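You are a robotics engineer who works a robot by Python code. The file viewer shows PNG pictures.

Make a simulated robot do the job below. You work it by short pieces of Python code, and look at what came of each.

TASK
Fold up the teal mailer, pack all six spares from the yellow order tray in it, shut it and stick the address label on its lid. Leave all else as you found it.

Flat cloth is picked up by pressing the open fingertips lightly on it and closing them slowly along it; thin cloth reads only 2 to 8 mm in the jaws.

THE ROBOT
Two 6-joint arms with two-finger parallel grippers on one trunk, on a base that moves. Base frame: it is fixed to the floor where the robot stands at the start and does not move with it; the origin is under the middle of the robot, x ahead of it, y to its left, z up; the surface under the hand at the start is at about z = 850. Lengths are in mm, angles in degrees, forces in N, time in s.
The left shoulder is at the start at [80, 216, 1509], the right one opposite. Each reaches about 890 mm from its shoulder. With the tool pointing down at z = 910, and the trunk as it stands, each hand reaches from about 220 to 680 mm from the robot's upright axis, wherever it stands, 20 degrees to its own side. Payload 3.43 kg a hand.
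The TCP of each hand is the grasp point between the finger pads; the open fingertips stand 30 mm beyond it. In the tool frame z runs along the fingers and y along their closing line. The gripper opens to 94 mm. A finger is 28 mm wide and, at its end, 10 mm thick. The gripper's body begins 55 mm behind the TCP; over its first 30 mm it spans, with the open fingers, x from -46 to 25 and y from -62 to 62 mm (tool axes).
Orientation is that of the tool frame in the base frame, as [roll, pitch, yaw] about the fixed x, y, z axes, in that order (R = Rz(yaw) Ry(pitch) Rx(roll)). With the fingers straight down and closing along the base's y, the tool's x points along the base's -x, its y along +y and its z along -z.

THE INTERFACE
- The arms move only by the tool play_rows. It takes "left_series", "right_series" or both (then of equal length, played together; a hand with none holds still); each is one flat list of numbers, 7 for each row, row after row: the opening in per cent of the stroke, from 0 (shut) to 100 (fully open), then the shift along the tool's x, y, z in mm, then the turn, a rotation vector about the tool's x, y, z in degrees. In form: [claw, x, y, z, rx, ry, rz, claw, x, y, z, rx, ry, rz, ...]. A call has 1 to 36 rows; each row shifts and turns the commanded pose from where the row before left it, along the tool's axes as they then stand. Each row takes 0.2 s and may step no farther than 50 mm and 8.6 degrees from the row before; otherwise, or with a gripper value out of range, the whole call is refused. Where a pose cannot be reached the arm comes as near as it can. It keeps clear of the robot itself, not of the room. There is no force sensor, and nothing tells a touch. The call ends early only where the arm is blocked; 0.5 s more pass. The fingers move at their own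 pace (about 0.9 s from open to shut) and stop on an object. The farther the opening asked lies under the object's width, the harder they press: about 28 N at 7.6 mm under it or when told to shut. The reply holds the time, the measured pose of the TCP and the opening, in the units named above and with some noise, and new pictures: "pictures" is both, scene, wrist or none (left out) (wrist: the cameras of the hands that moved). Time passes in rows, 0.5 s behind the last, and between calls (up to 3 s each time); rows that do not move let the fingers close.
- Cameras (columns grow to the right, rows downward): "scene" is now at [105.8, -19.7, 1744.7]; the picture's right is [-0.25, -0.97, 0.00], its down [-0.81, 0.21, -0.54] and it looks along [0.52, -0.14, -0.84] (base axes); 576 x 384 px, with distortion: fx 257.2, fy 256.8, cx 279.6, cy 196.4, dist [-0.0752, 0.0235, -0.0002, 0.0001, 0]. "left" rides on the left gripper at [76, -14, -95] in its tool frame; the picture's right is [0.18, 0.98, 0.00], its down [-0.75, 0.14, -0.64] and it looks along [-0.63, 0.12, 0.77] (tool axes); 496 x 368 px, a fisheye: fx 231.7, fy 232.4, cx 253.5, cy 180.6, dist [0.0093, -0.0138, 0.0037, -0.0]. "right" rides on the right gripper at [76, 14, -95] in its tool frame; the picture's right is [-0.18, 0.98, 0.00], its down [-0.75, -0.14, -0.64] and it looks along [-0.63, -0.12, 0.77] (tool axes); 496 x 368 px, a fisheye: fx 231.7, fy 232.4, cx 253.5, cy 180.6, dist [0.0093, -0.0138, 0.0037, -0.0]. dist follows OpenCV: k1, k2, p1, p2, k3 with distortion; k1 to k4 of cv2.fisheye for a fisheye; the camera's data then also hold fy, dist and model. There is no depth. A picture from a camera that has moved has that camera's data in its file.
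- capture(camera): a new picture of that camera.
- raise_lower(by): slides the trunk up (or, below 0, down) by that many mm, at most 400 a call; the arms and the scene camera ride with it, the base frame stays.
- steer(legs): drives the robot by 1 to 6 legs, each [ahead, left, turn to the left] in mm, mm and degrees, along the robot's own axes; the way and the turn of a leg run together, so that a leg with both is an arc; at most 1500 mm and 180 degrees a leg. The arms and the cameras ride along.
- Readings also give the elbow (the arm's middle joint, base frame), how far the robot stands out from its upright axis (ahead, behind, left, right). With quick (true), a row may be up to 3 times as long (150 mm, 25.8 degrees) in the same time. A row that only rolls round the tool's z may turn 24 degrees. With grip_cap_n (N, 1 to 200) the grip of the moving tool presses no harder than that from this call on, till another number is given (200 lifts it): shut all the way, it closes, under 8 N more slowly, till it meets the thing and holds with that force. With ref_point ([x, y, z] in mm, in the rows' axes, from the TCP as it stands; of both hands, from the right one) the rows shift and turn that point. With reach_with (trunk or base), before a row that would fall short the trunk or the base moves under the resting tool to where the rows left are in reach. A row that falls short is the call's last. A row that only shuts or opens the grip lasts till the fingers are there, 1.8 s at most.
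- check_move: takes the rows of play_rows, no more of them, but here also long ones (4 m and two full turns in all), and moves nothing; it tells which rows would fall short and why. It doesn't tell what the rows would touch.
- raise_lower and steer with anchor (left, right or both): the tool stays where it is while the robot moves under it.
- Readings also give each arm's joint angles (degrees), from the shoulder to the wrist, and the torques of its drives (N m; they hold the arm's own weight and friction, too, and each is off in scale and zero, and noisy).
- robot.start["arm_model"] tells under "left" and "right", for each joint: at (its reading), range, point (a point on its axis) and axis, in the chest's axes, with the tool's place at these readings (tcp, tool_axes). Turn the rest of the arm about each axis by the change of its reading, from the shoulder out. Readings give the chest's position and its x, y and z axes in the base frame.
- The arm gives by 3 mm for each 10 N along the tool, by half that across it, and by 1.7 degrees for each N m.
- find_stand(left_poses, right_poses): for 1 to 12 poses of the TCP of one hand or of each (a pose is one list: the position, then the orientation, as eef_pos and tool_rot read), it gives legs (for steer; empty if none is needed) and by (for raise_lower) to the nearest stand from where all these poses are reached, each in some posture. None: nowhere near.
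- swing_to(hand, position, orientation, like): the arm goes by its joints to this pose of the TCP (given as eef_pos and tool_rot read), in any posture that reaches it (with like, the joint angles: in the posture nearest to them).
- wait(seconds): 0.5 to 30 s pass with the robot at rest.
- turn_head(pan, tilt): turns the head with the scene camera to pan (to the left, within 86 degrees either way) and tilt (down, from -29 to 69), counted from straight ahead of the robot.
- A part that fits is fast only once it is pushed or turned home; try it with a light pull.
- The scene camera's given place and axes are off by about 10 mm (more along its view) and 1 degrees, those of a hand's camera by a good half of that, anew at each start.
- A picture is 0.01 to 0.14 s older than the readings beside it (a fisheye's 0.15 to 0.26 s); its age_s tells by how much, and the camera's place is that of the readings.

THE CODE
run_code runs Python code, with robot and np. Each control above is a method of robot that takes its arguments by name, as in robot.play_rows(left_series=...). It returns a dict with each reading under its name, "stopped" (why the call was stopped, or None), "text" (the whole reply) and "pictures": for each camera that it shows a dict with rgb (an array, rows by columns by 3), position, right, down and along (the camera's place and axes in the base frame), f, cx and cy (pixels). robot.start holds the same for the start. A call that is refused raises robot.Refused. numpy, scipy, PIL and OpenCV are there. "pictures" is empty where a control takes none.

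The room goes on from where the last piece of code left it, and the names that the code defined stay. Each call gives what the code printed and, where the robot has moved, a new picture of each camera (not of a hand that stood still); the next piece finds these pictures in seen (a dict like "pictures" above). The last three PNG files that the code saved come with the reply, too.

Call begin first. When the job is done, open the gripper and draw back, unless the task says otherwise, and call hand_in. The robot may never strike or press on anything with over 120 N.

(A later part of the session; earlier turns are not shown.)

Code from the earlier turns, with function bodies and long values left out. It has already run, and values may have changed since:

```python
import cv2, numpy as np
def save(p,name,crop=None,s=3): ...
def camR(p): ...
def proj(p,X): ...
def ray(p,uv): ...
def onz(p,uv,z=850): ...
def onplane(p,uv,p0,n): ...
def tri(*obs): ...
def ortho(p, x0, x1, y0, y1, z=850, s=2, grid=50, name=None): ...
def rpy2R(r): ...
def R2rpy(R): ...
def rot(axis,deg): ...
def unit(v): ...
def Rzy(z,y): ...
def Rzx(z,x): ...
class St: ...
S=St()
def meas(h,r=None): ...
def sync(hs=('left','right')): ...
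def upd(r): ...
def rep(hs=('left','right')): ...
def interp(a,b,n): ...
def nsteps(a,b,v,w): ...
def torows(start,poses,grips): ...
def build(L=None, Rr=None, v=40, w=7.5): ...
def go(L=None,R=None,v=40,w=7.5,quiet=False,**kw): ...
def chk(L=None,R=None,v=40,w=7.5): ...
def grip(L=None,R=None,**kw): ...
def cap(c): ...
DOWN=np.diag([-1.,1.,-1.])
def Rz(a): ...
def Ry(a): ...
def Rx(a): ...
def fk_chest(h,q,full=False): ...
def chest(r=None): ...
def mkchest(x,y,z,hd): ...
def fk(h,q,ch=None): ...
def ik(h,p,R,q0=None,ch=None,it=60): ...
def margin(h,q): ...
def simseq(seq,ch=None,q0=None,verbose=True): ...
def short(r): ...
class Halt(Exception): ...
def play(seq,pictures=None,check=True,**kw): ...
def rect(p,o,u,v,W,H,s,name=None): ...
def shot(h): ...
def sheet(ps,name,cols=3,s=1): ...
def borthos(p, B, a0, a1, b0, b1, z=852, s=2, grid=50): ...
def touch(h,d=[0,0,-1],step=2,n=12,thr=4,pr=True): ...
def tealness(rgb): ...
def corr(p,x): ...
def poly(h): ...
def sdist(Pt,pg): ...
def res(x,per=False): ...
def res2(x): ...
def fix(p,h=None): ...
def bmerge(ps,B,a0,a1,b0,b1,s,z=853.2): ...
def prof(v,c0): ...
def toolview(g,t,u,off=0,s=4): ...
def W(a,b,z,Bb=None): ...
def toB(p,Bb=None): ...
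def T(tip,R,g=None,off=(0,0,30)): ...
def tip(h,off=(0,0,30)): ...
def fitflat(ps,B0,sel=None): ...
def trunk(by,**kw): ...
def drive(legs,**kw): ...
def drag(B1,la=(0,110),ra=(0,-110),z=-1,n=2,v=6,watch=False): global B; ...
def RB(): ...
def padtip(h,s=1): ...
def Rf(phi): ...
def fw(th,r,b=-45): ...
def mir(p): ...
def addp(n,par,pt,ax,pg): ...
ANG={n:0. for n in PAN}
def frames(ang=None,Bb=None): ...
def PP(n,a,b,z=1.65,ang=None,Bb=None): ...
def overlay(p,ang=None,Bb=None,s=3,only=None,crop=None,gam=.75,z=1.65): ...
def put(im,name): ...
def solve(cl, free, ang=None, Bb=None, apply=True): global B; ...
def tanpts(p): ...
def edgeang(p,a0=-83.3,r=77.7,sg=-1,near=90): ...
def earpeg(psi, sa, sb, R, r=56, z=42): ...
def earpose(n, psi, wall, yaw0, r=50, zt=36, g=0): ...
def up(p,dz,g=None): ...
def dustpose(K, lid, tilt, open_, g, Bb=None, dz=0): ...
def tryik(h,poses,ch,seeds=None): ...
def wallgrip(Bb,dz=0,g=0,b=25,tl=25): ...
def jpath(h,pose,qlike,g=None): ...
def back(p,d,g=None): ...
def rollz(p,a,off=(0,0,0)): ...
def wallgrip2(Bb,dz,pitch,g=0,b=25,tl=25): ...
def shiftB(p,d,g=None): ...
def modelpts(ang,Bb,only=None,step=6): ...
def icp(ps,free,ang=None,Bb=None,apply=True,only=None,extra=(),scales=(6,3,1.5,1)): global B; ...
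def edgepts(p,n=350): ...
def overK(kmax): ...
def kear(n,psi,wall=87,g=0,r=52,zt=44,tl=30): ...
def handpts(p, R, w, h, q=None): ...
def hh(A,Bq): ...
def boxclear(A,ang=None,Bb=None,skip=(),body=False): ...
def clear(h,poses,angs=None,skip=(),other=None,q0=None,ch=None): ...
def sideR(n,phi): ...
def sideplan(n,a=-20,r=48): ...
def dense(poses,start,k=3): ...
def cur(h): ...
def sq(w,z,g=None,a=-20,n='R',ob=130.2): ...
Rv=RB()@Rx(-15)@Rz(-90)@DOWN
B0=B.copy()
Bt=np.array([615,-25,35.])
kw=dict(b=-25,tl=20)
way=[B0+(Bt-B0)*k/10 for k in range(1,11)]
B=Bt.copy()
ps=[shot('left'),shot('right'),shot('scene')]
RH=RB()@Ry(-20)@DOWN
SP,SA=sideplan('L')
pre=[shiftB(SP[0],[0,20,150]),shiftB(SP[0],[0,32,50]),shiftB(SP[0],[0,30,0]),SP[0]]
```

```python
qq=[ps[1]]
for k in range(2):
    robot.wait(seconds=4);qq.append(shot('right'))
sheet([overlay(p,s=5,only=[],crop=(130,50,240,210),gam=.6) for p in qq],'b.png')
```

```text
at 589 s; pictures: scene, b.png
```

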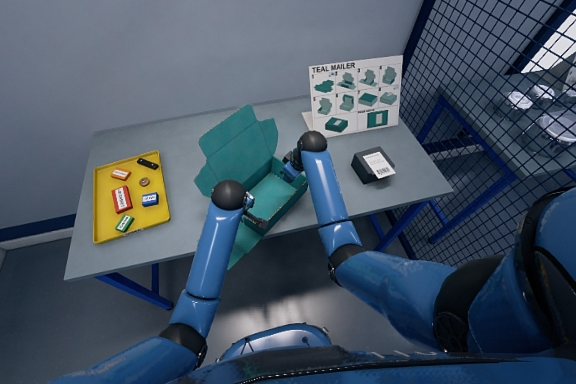

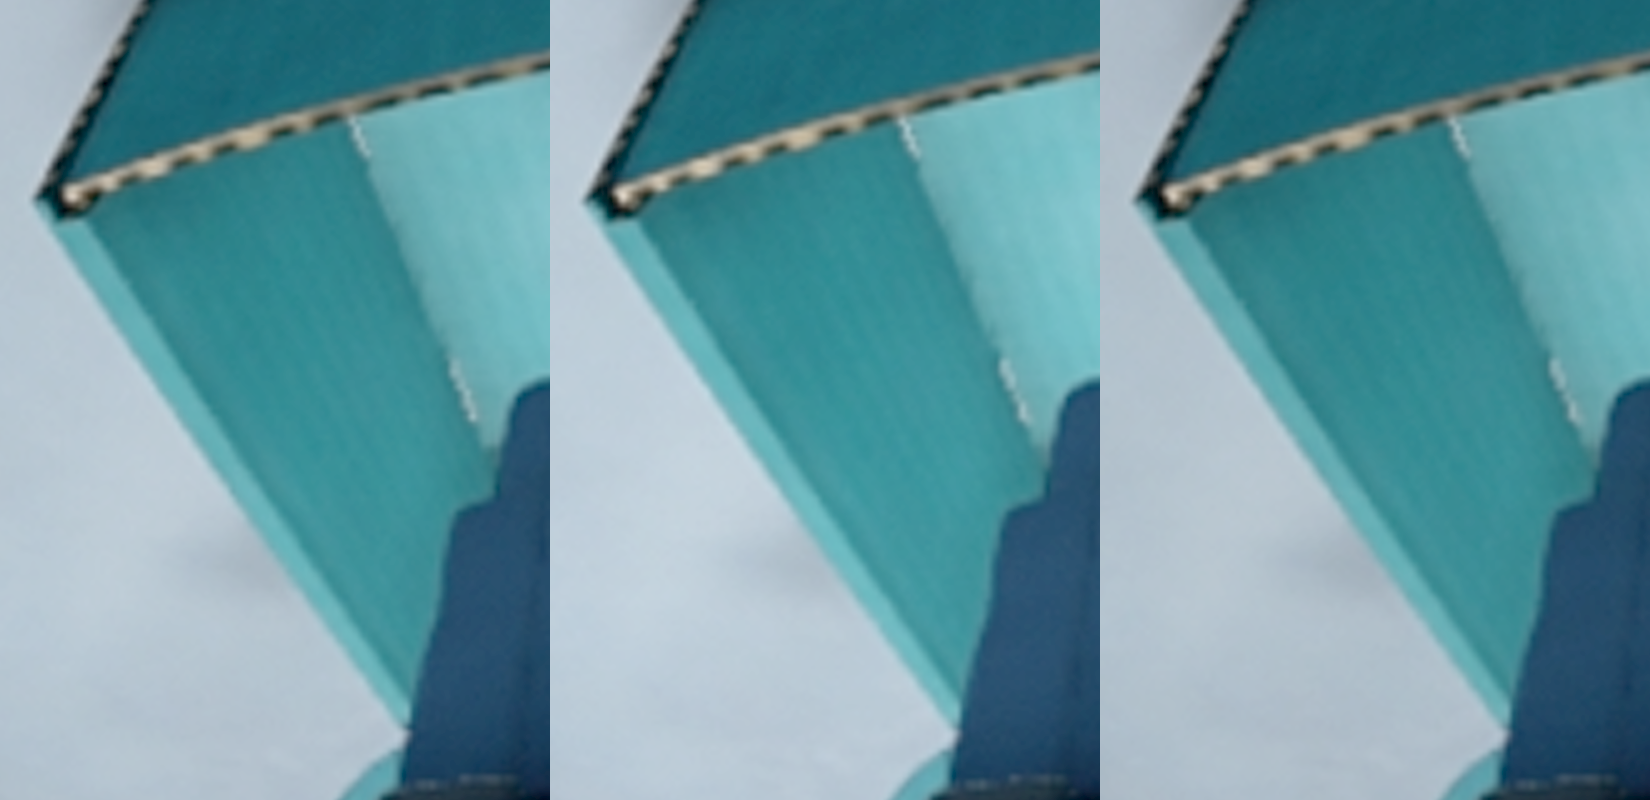

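```python
ANG.update(iR=79)
go(R=[T(W(0,-62,85),RH,0),T(W(5,-62,20),RH,0)],L=pre[:2],quiet=True)
go(R=T(W(5,-62,-1),RH,0),v=5)
go(L=pre[2],quiet=True);go(L=SP[0],v=8,quiet=True)
go(L=SP[1:11],v=10)
p0=shot('left')
go(L=SP[11:14],v=8);print(S.last['left_joint torques'])
p1=shot('left')
sheet([overlay(p0,SA[10],s=1.6),overlay(p1,SA[13],s=1.6)],'b.png',2)
```

```text
right p [644.4 -76.1 886.2] z [0.28, 0.19, -0.94] y [-0.57, 0.82, -0.0] err [ 0.1 -0.5  9. ] ang 0.3 w 0.0 q [0, 29, 0, 54, 12, -67, -38]
left p [506.5  97.7 952.8] z [0.46, -0.67, -0.58] y [-0.33, 0.48, -0.81] err [ 1.3 -0.6  3.1] ang 0.2 w 93.7 q [-13, -1, 0, 94, 41, -56, 36]
left p [524.4  73.5 933.7] z [0.46, -0.65, -0.6] y [-0.34, 0.5, -0.8] err [0.6 1.8 1.1] ang 0.7 w 86.4 q [-16, 3, 0, 86, 40, -52, 36]
[-2.09, 9.55, 0.22, 6.23, 0.65, 0.48, -0.03]
at 605 s; pictures: scene, right, left, b.png
```

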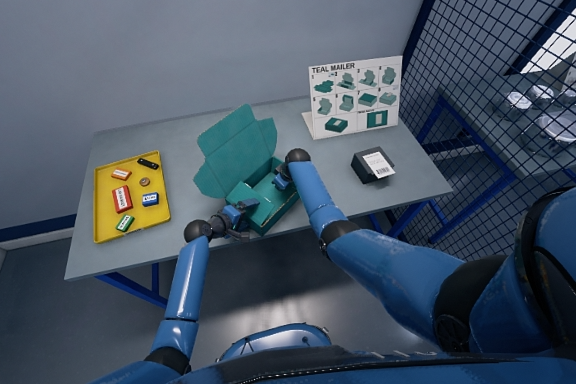

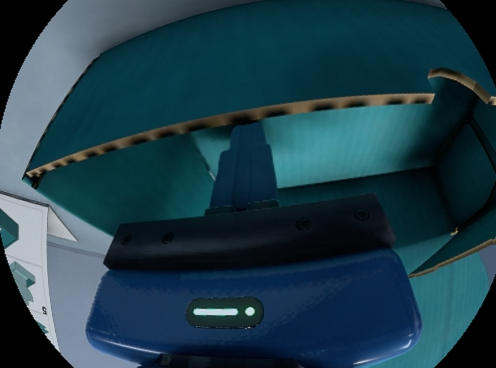

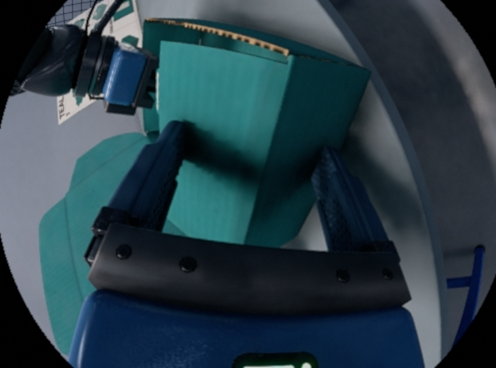

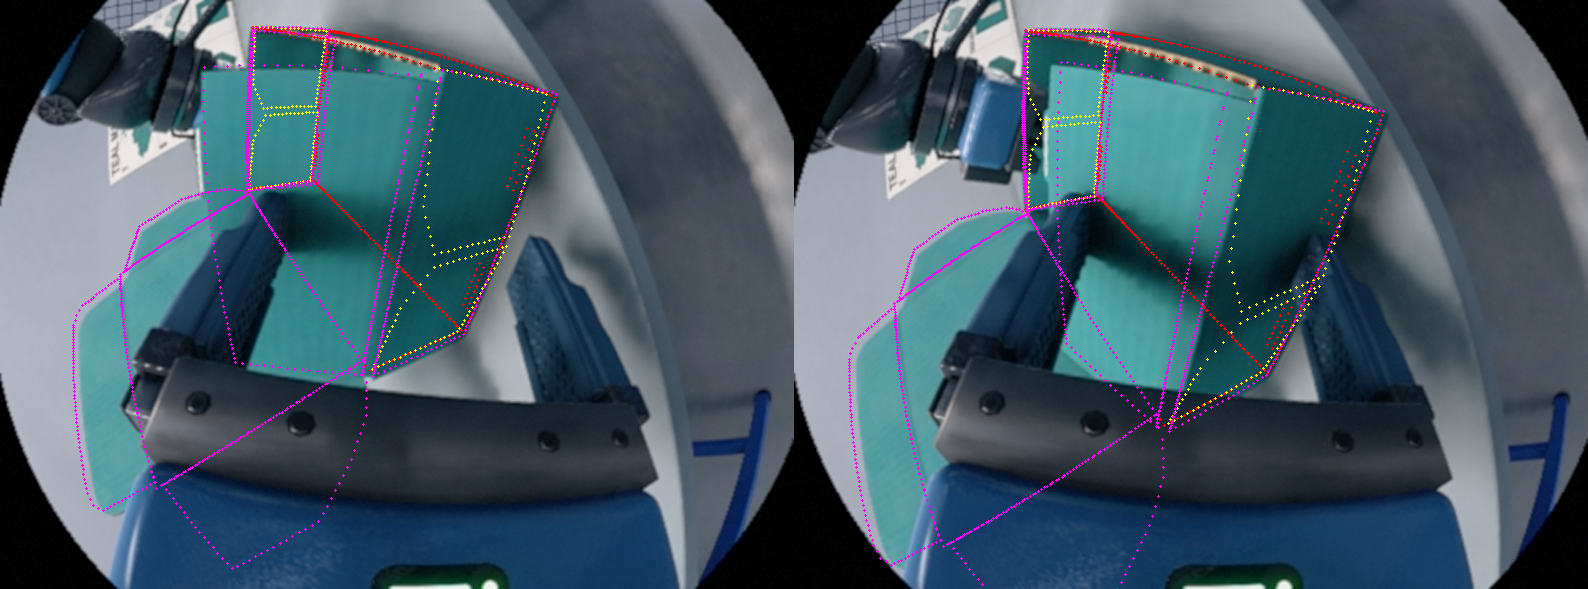

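```python
go(L=dense(SP[14:19],cur('left')))
go(L=dense([sq(36,28,n='L'),sq(44,24,n='L')],cur('left')),quiet=True)
go(L=[sq(44,9,n='L')],v=5,quiet=True)
go(R=(S.cmd['right'][0]-[0,0,5],),v=3,quiet=True)
go(L=dense([sq(36,8,n='L'),sq(30,8,n='L')],cur('left')))
go(L=sq(26,8,0,n='L'),v=2,quiet=True);grip(L=0,quiet=True)
def stat(h):
    p,R=meas(h);print('w',S.last[h+'_grip_width'],'tip',toB(tip(h)),'tilt %.1f'%np.degrees(np.arcsin((RB().T@R[:,2])[1])),'cmd',toB(S.cmd[h][0]+S.cmd[h][1]@[0,0,30]),S.last[h+'_joint torques'])
stat('left')
for w_ in (22,18,14):
    go(L=sq(w_,8,0,n='L'),v=2,quiet=True);upd(robot.wait(seconds=1.5));stat('left')
p1=shot('left')
put(overlay(p1,s=5,only=[],crop=(150,20,370,220),gam=.6),'b.png')
```

```text
left p [529.   67.5 916.2] z [0.16, -0.21, -0.96] y [-0.55, 0.79, -0.27] err [1.1 1.7 2.3] ang 0.7 w 35.1 q [-25, 19, 0, 76, 7, -82, 60]
left p [530.8  61.6 890.3] z [0.01, -0.01, -1.0] y [-0.57, 0.82, -0.01] err [-0.1  0.2  2.3] ang 0.8 w 32.7 q [-28, 29, 0, 56, 0, -85, 63]
w 24.2 tip [-19.8 117.6  10.5] tilt -2.0 cmd [-20.  117.2   8. ] [-2.26, 13.22, -0.27, 4.94, 0.0, -0.54, 0.02]
w 23.9 tip [-19.6 117.6  11.6] tilt -2.0 cmd [-20.  119.2   8. ] [-1.69, 13.92, 0.18, 4.4, -0.19, -0.78, -0.02]
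w 17.6 tip [-20.2 121.6  11.2] tilt -1.4 cmd [-20.  121.2   8. ] [-1.91, 14.87, -0.06, 5.0, -0.41, 0.12, -0.02]
w 17.2 tip [-19.9 122.   10.2] tilt -1.3 cmd [-20.  123.2   8. ] [-1.12, 13.45, 0.23, 4.57, -0.89, -0.79, -0.04]
at 621 s; pictures: scene, left, b.png
```

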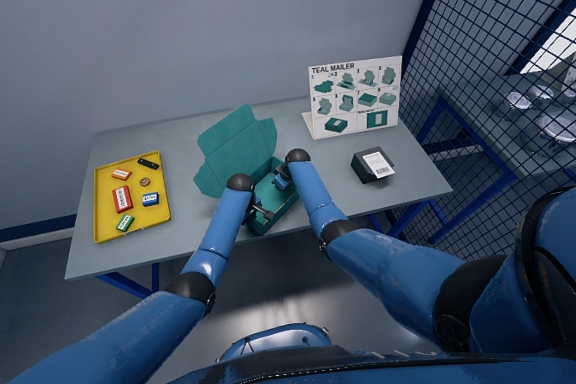

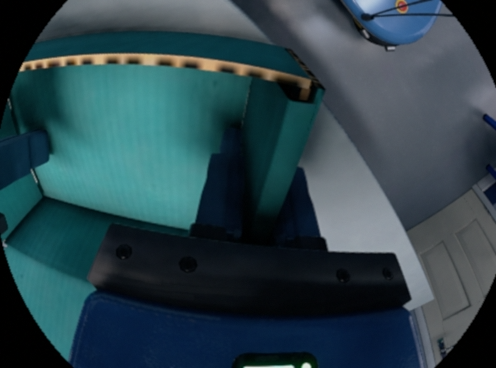

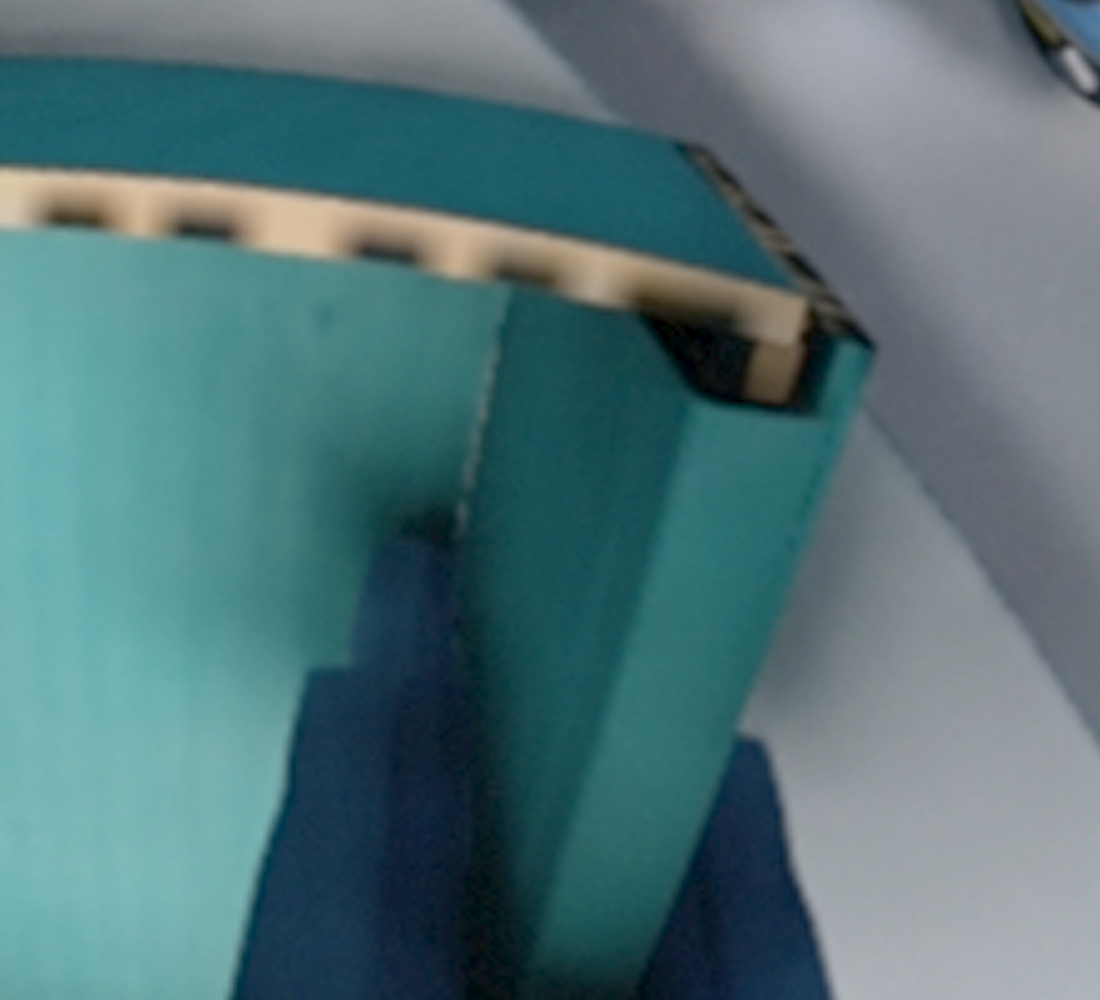

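```python
def home(n,bc,tilt,a=-20,z=8,g=0):
    sb=1 if n=='L' else -1
    return T(W(a,sb*bc,z),sideR(n,-tilt),g)
def stat(h):
    p,R=meas(h);w=S.last[h+'_grip_width'];t=toB(tip(h));print('w',w,'tip',t,'inner pad %.1f'%(abs(t[1])-w/2),'tilt %.1f'%np.degrees(np.arcsin((RB().T@R[:,2])[1])),'cmd',toB(S.cmd[h][0]+S.cmd[h][1]@[0,0,30]),S.last[h+'_joint torques'])
for bc,tl in ((125.5,1),(127.5,2.5),(129.5,4),(131,5)):
    go(L=home('L',bc,tl),v=2,w=1,quiet=True);upd(robot.wait(seconds=1));stat('left')
p1=shot('left')
put(overlay(p1,s=5,only=[],crop=(150,20,370,220),gam=.6),'b.png')
```

```text
w 16.5 tip [-19.8 122.3  10.2] inner pad 114.1 tilt -0.5 cmd [-20.  125.5   8. ] [-0.8, 11.66, 0.04, 3.66, -0.74, -1.7, -0.1]
w 13.2 tip [-19.3 124.6  11.3] inner pad 118.0 tilt 1.0 cmd [-20.  127.5   8. ] [-1.59, 12.21, 0.05, 4.71, -0.34, -1.86, -0.04]
w 13.7 tip [-19.4 125.2  11.3] inner pad 118.3 tilt 1.6 cmd [-20.  129.5   8. ] [-1.65, 11.94, 0.15, 4.26, -0.85, -2.6, -0.03]
w 14.5 tip [-19.4 126.1  11.2] inner pad 118.9 tilt 2.7 cmd [-20. 131.   8.] [-0.86, 11.03, -0.02, 3.25, -1.24, -3.25, -0.05]
at 628 s; pictures: scene, left, b.png
```

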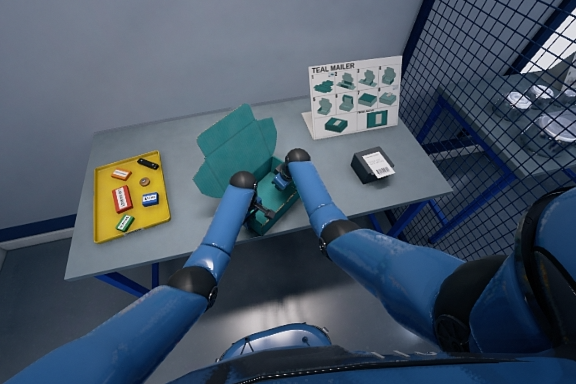

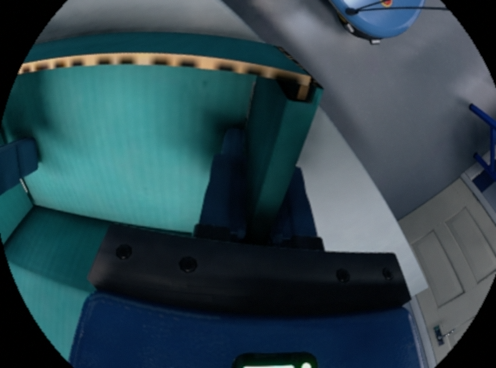

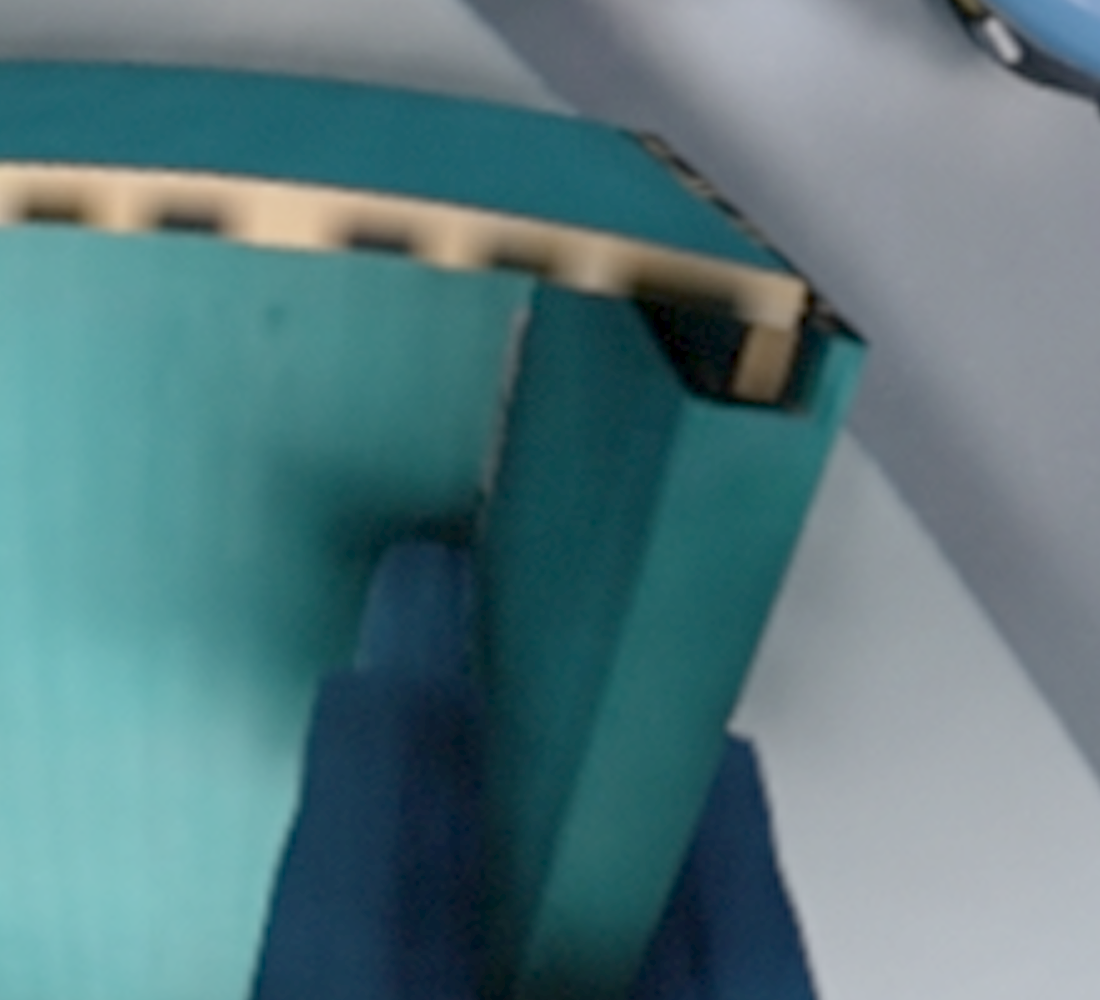

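```python
q0=shot('right')
go(L=home('L',126,2),v=2,w=1,quiet=True)
go(L=home('L',125,1,g=45),v=2,w=1,quiet=True);grip(L=45,quiet=True)
p1=shot('left');q1=shot('right')
sheet([overlay(q,s=6,only=[],crop=(380,70,496,230),gam=.5) for q in (q0,q1)],'a.png')
put(overlay(p1,s=5,only=[],crop=(150,20,370,220),gam=.6),'b.png')
```

```text
at 632 s; pictures: scene, left, a.png, b.png
```

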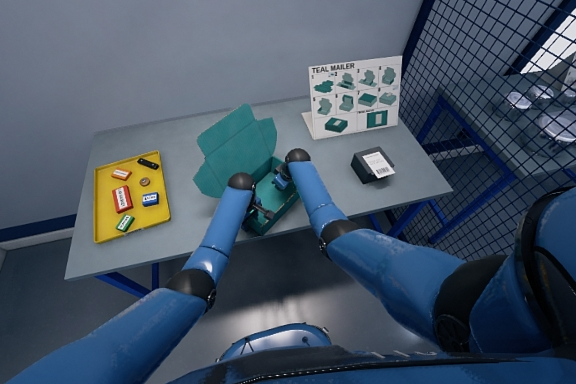

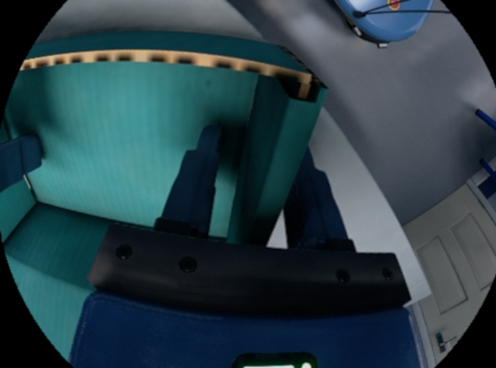

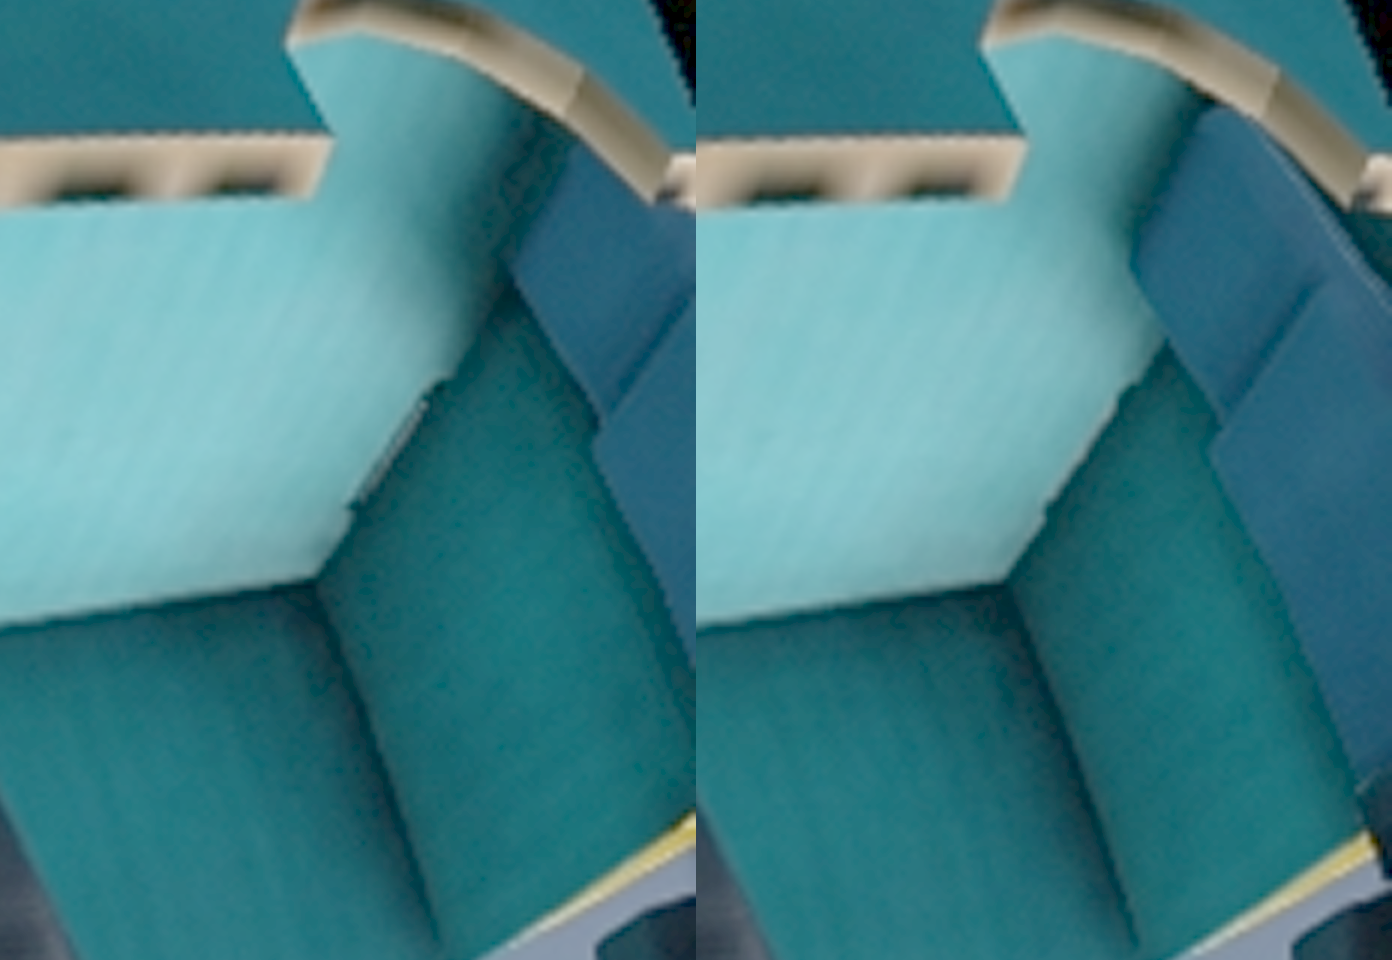

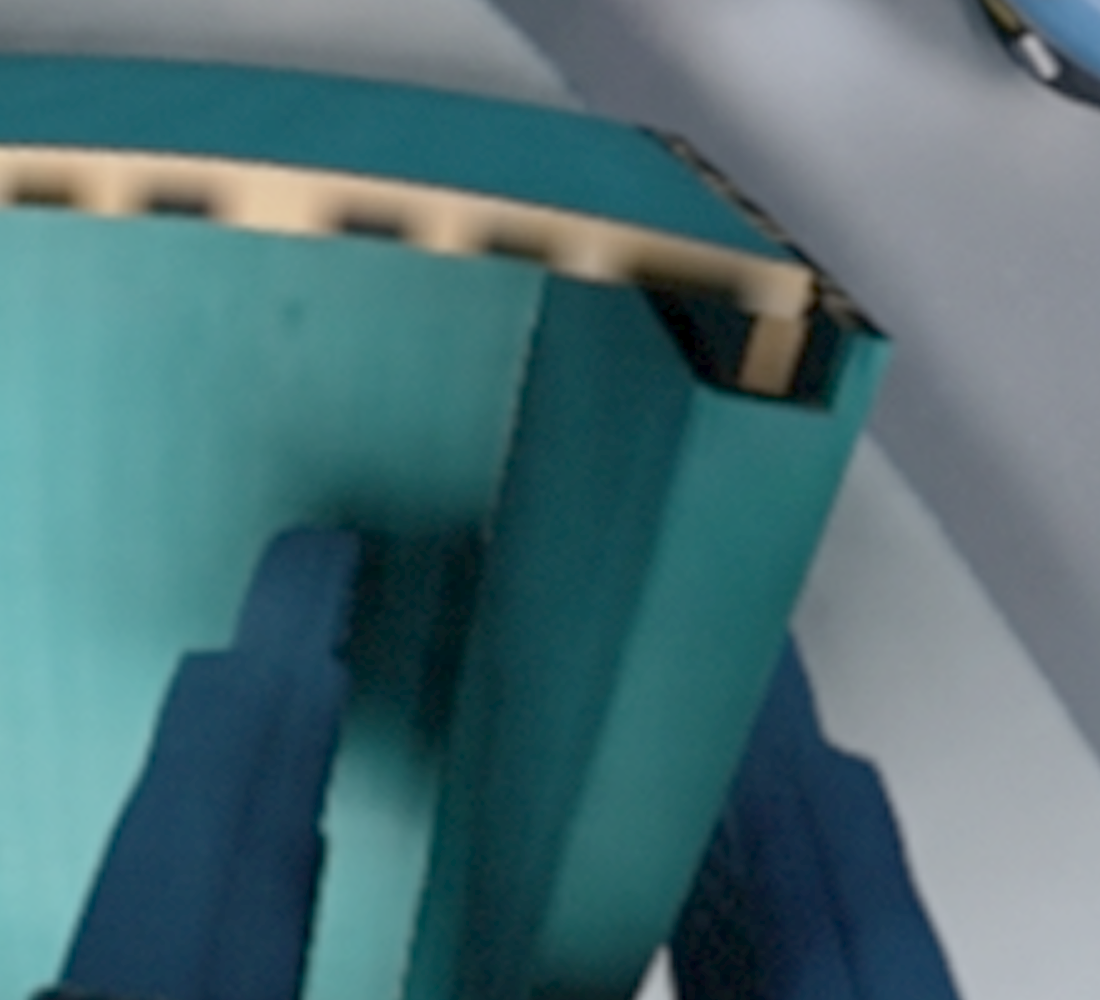

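```python
go(L=home('L',125,0,z=100,g=45),v=15,quiet=True)
go(L=home('L',122.5,0,a=-5,z=92,g=0),v=10,quiet=True);grip(L=0,quiet=True)
qq=[]
for z in (82,77,72,67,63):
    go(L=home('L',122.5,0,a=-5,z=z),v=3,quiet=True);stat('left')
qq.append(shot('right'))
go(L=home('L',122.5,0,a=-5,z=95),v=5,quiet=True)
qq.append(shot('right'))
sheet([overlay(q,s=8,only=[],crop=(410,110,480,180),gam=.5) for q in [q1]+qq],'a.png')
```

```text
w 0.0 tip [ -4.8 121.1  83.3] inner pad 121.1 tilt -0.1 cmd [ -5.  122.5  82. ] [-1.96, 16.37, -0.01, 6.57, 0.01, -0.17, 0.02]
w 0.0 tip [ -3.3 121.2  81.4] inner pad 121.2 tilt -0.3 cmd [ -5.  122.5  77. ] [-1.37, 12.8, 0.38, 3.52, 0.27, -0.15, -0.04]
w 0.0 tip [ -4.1 120.5  80.3] inner pad 120.5 tilt -0.5 cmd [ -5.  122.5  72. ] [-0.24, 7.7, 0.35, 1.14, -1.0, 0.99, -0.04]
w 0.0 tip [ -3.8 120.9  78.3] inner pad 120.9 tilt -0.4 cmd [ -5.  122.5  67. ] [-0.09, 5.19, 0.12, -0.97, -0.75, 1.34, -0.02]
w 0.0 tip [ -3.8 120.8  78.2] inner pad 120.8 tilt -0.5 cmd [ -5.  122.5  63. ] [-1.67, 2.15, 0.45, -3.15, 0.0, 1.66, 0.03]
at 642 s; pictures: scene, left, a.png
```

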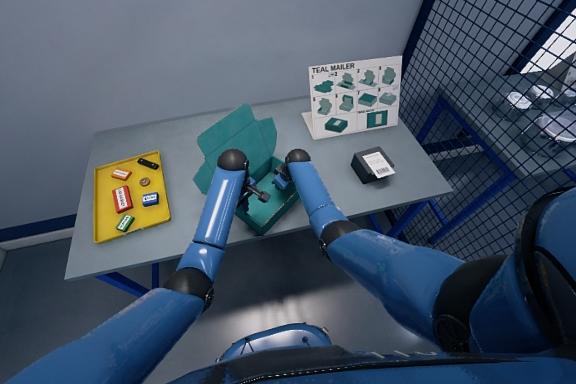

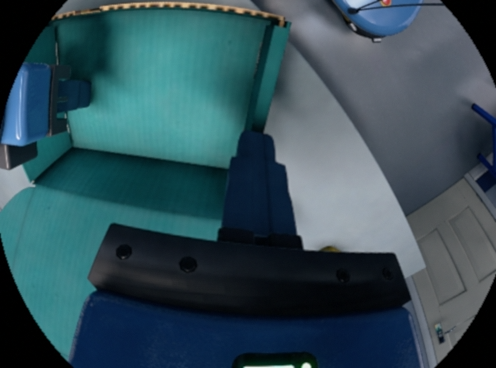

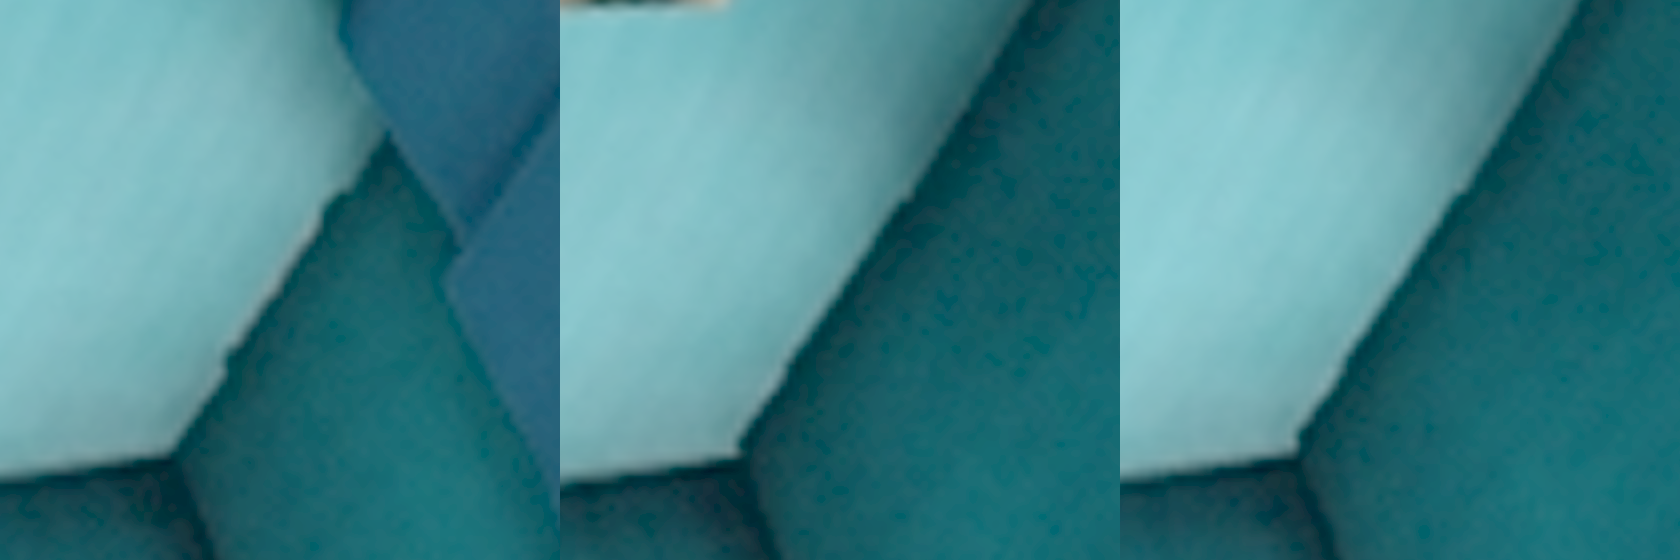

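```python
ANG.update(sL=90,pL=90,iL=90,feL=90,keL=90)
go(R=T(W(-5,-62,105),RH,0),L=T(W(-20,110,115),RB()@Ry(-15)@DOWN,0),v=15,quiet=True)
drive([[110,-60,0]],anchor='both')
ps=[shot('left'),shot('right'),shot('scene')]
icp(ps,['x','y','yaw','K','lid','F','iR'],scales=(3,2,1))
sheet([overlay(ps[0],s=1.6),overlay(ps[1],s=1.6)],'a.png',2)
```

```text
base [100.8, 39.9, -0.3] None
{'x': (611.4, 0.3), 'y': (-21.9, 0.2), 'yaw': (34.7, 0.0), 'K': (86.8, 0.4), 'lid': (-19.2, 0.4), 'F': (89.2, 0.3), 'iR': (75.1, 0.6)} med 0.67
at 649 s; pictures: scene, right, left, a.png
```

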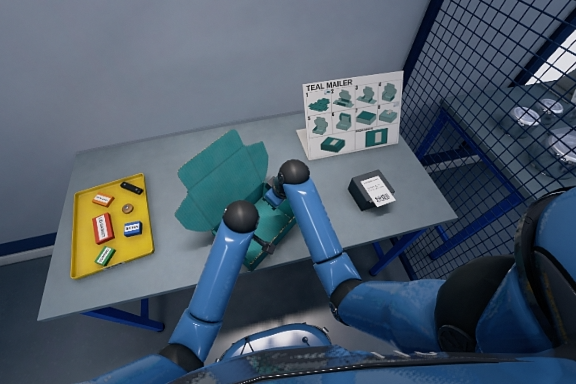

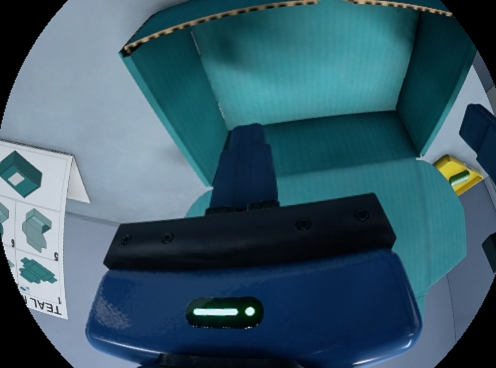

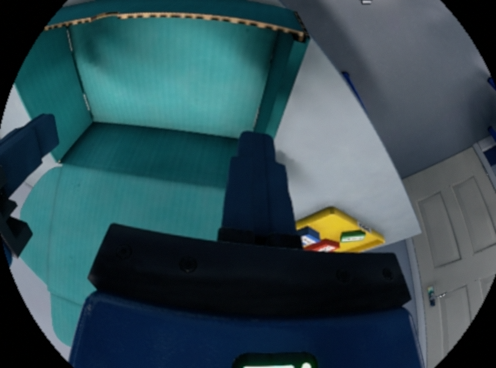

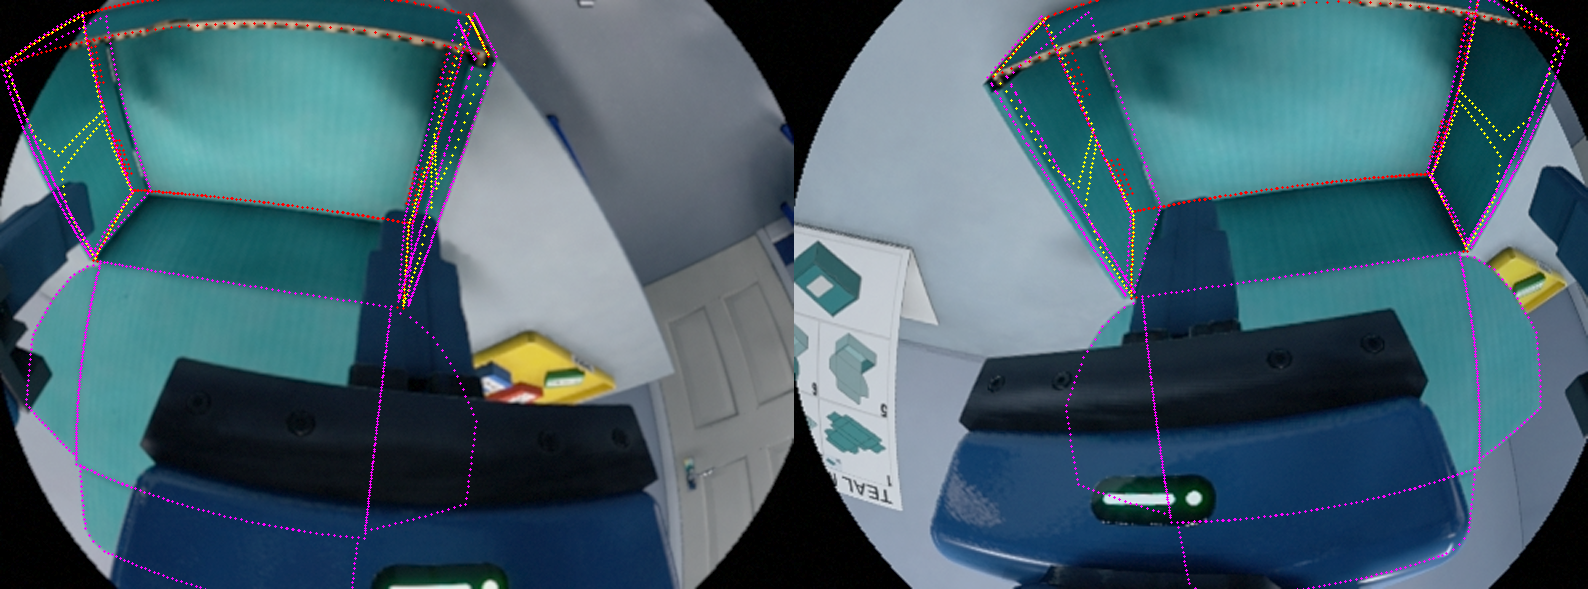

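```python
RH=RB()@Ry(-20)@DOWN
go(L=[T(W(-5,58,100),RH,0),T(W(5,58,20),RH,0)],R=[sq(50,100,ob=135)],quiet=True)
go(L=T(W(5,58,-4),RH,0),R=[sq(50,9,ob=135)],v=8)
go(R=dense([sq(36,8),sq(30,8)],cur('right')),quiet=True)
go(R=sq(26,8,0),v=2,quiet=True);grip(R=0,quiet=True);stat('right')
for bc,tl in ((120,0),(123,0),(125.5,1),(127.5,2.5),(129,3.5)):
    go(R=home('R',bc,tl),v=2,w=1,quiet=True);upd(robot.wait(seconds=1));stat('right')
p1=shot('right');q0=shot('left')
sheet([overlay(p1,s=4,only=[],crop=(150,20,370,220),gam=.6),overlay(q0,s=5,only=[],crop=(0,70,120,230),gam=.5)],'b.png')
```

```text
left p [573.5  23.6 886.1] z [0.29, 0.19, -0.94] y [-0.57, 0.82, -0.01] err [-0.6  0.8 11.9] ang 0.6 w 0.0 q [-39, 12, 0, 79, -20, -85, 75]
right p [ 655.5 -122.8  889.5] z [0.0, -0.0, -1.0] y [-0.57, 0.82, -0.0] err [-2.1  0.9  0.5] ang 0.3 w 49.6 q [-7, 20, 0, 70, 0, -91, -28]
w 13.1 tip [ -21.9 -124.8    8.4] inner pad 118.3 tilt -0.3 cmd [ -20.  -117.2    8. ] [-9.85, 9.74, -1.01, 3.63, 4.16, -1.98, 0.0]
w 13.0 tip [ -21.8 -124.9    8.4] inner pad 118.4 tilt -0.3 cmd [ -20. -120.    8.] [-7.98, 12.67, -0.99, 4.64, 3.69, -1.03, -0.11]
w 13.0 tip [ -21.8 -124.9    8.4] inner pad 118.4 tilt -0.4 cmd [ -20. -123.    8.] [-4.1, 13.87, -1.03, 4.53, 1.94, -0.69, -0.14]
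w 13.0 tip [ -21.8 -125.1    8.3] inner pad 118.6 tilt -0.5 cmd [ -20.  -125.5    8. ] [-2.46, 16.36, -0.92, 5.63, 1.03, 0.58, 0.03]
w 13.2 tip [ -21.5 -125.4    8.3] inner pad 118.8 tilt -0.8 cmd [ -20.  -127.5    8. ] [-2.24, 17.27, -0.56, 6.54, 0.23, 0.61, 0.07]
w 13.5 tip [ -21.3 -125.7    9.8] inner pad 118.9 tilt -1.6 cmd [ -20. -129.    8.] [-1.35, 17.07, -0.91, 6.51, -0.24, 0.54, -0.02]
at 665 s; pictures: scene, right, left, b.png
```

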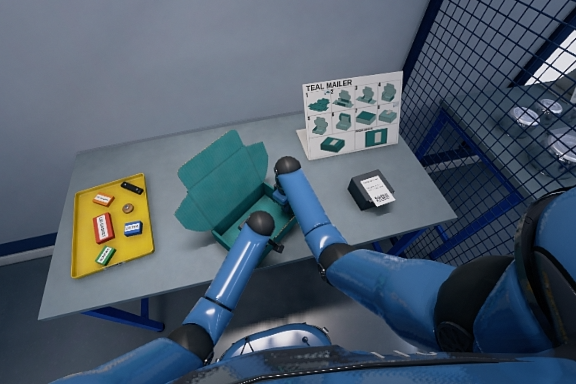

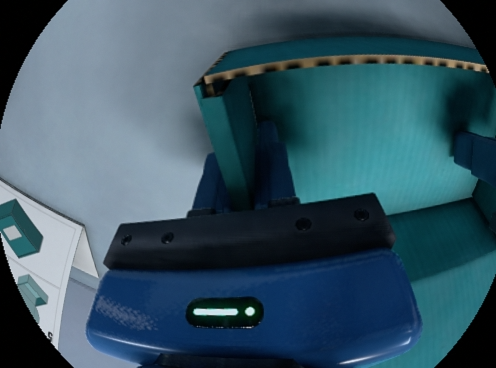

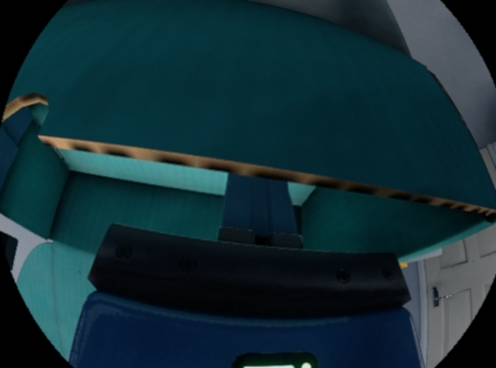

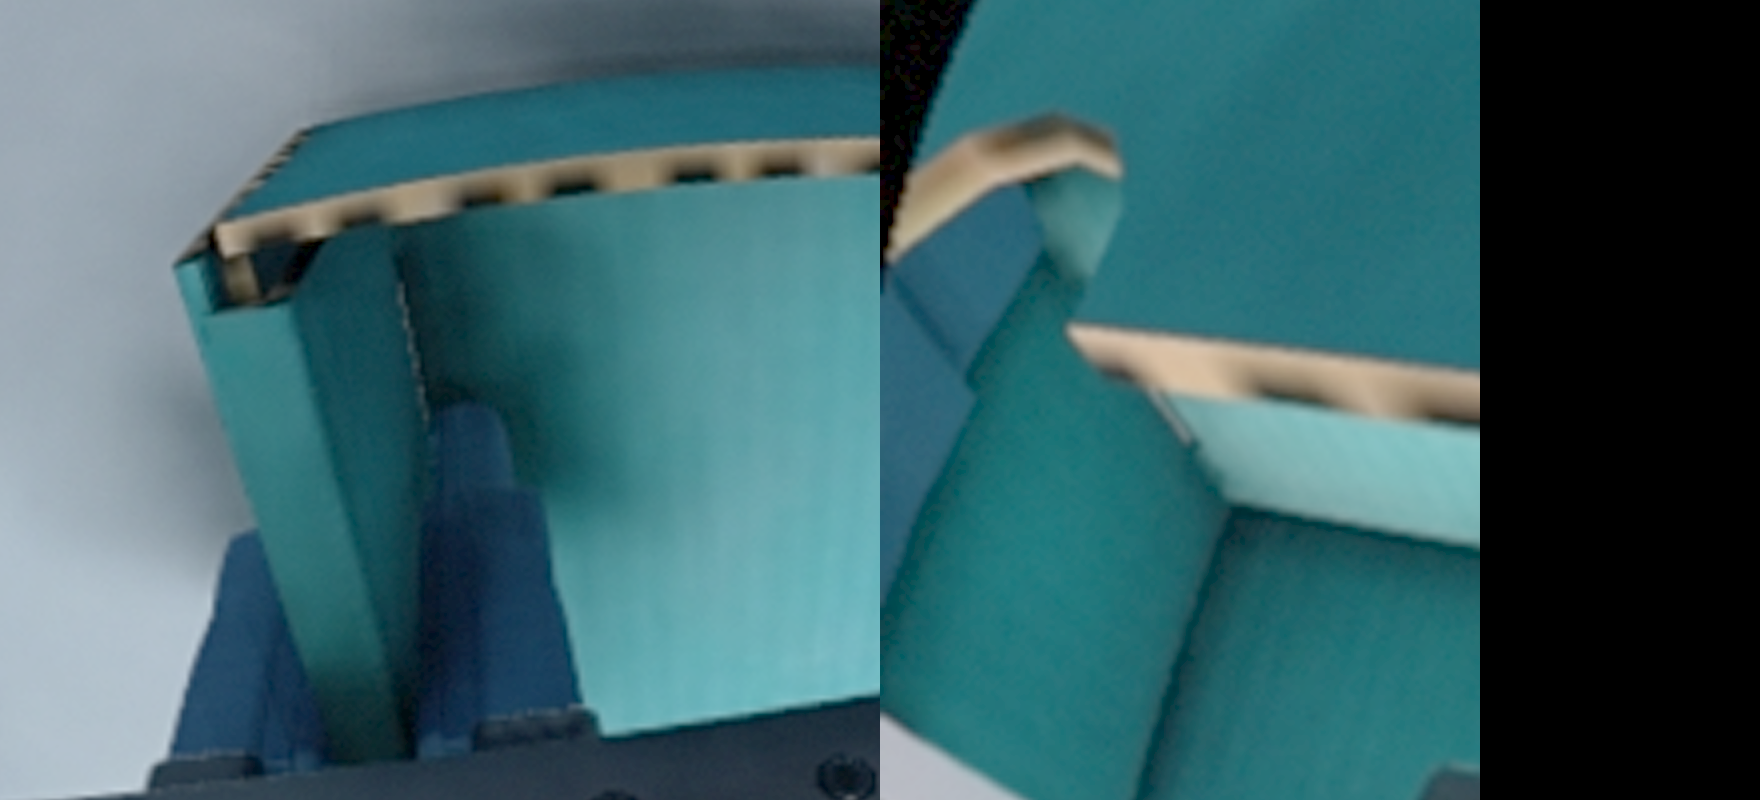

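```python
go(R=home('R',126,1.5),v=2,w=1,quiet=True)
go(R=home('R',125,0.5,g=45),v=2,w=1,quiet=True);grip(R=45,quiet=True)
q1=shot('left')
go(R=home('R',125,0,z=100,g=45),v=20,quiet=True)
go(R=home('R',123.5,0,a=-5,z=92,g=0),v=10,quiet=True);grip(R=0,quiet=True)
for z in (82,76,70,65,61):
    go(R=home('R',123.5,0,a=-5,z=z),v=3,quiet=True);stat('right')
go(R=home('R',123.5,0,a=-5,z=100),v=8,quiet=True)
q2=shot('left')
go(L=T(W(-15,45,75),RH,0),R=T(W(-20,-190,115),RB()@Ry(-15)@DOWN,0),v=15,quiet=True)
q3=shot('left')
sheet([overlay(q,s=6,only=[],crop=(20,120,100,200),gam=.5) for q in (q1,q2)],'a.png');put(overlay(q3,s=3,only=[],gam=.6),'b.png')
```

```text
w 0.0 tip [  -5.8 -122.6   82.5] inner pad 122.6 tilt 0.2 cmd [  -5.  -123.5   82. ] [1.05, 17.57, -1.17, 5.93, -0.01, 0.12, -0.02]
w 0.0 tip [  -6.3 -122.8   81.6] inner pad 122.8 tilt 0.1 cmd [  -5.  -123.5   76. ] [-0.37, 12.59, -0.68, 3.55, -0.01, 1.14, 0.1]
w 0.0 tip [  -6.4 -123.    81.5] inner pad 123.0 tilt -0.3 cmd [  -5.  -123.5   70. ] [0.88, 7.52, -0.89, -0.83, -0.11, 1.14, 0.04]
w 0.0 tip [  -6.3 -122.9   81.4] inner pad 122.9 tilt -0.3 cmd [  -5.  -123.5   65. ] [0.53, 3.69, -0.9, -2.85, 0.1, 1.6, 0.02]
w 0.0 tip [  -6.2 -123.    81.3] inner pad 123.0 tilt -0.4 cmd [  -5.  -123.5   61. ] [0.56, 0.36, -0.8, -4.24, 0.19, 2.05, 0.03]
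at 679 s; pictures: scene, right, left, a.png, b.png
```

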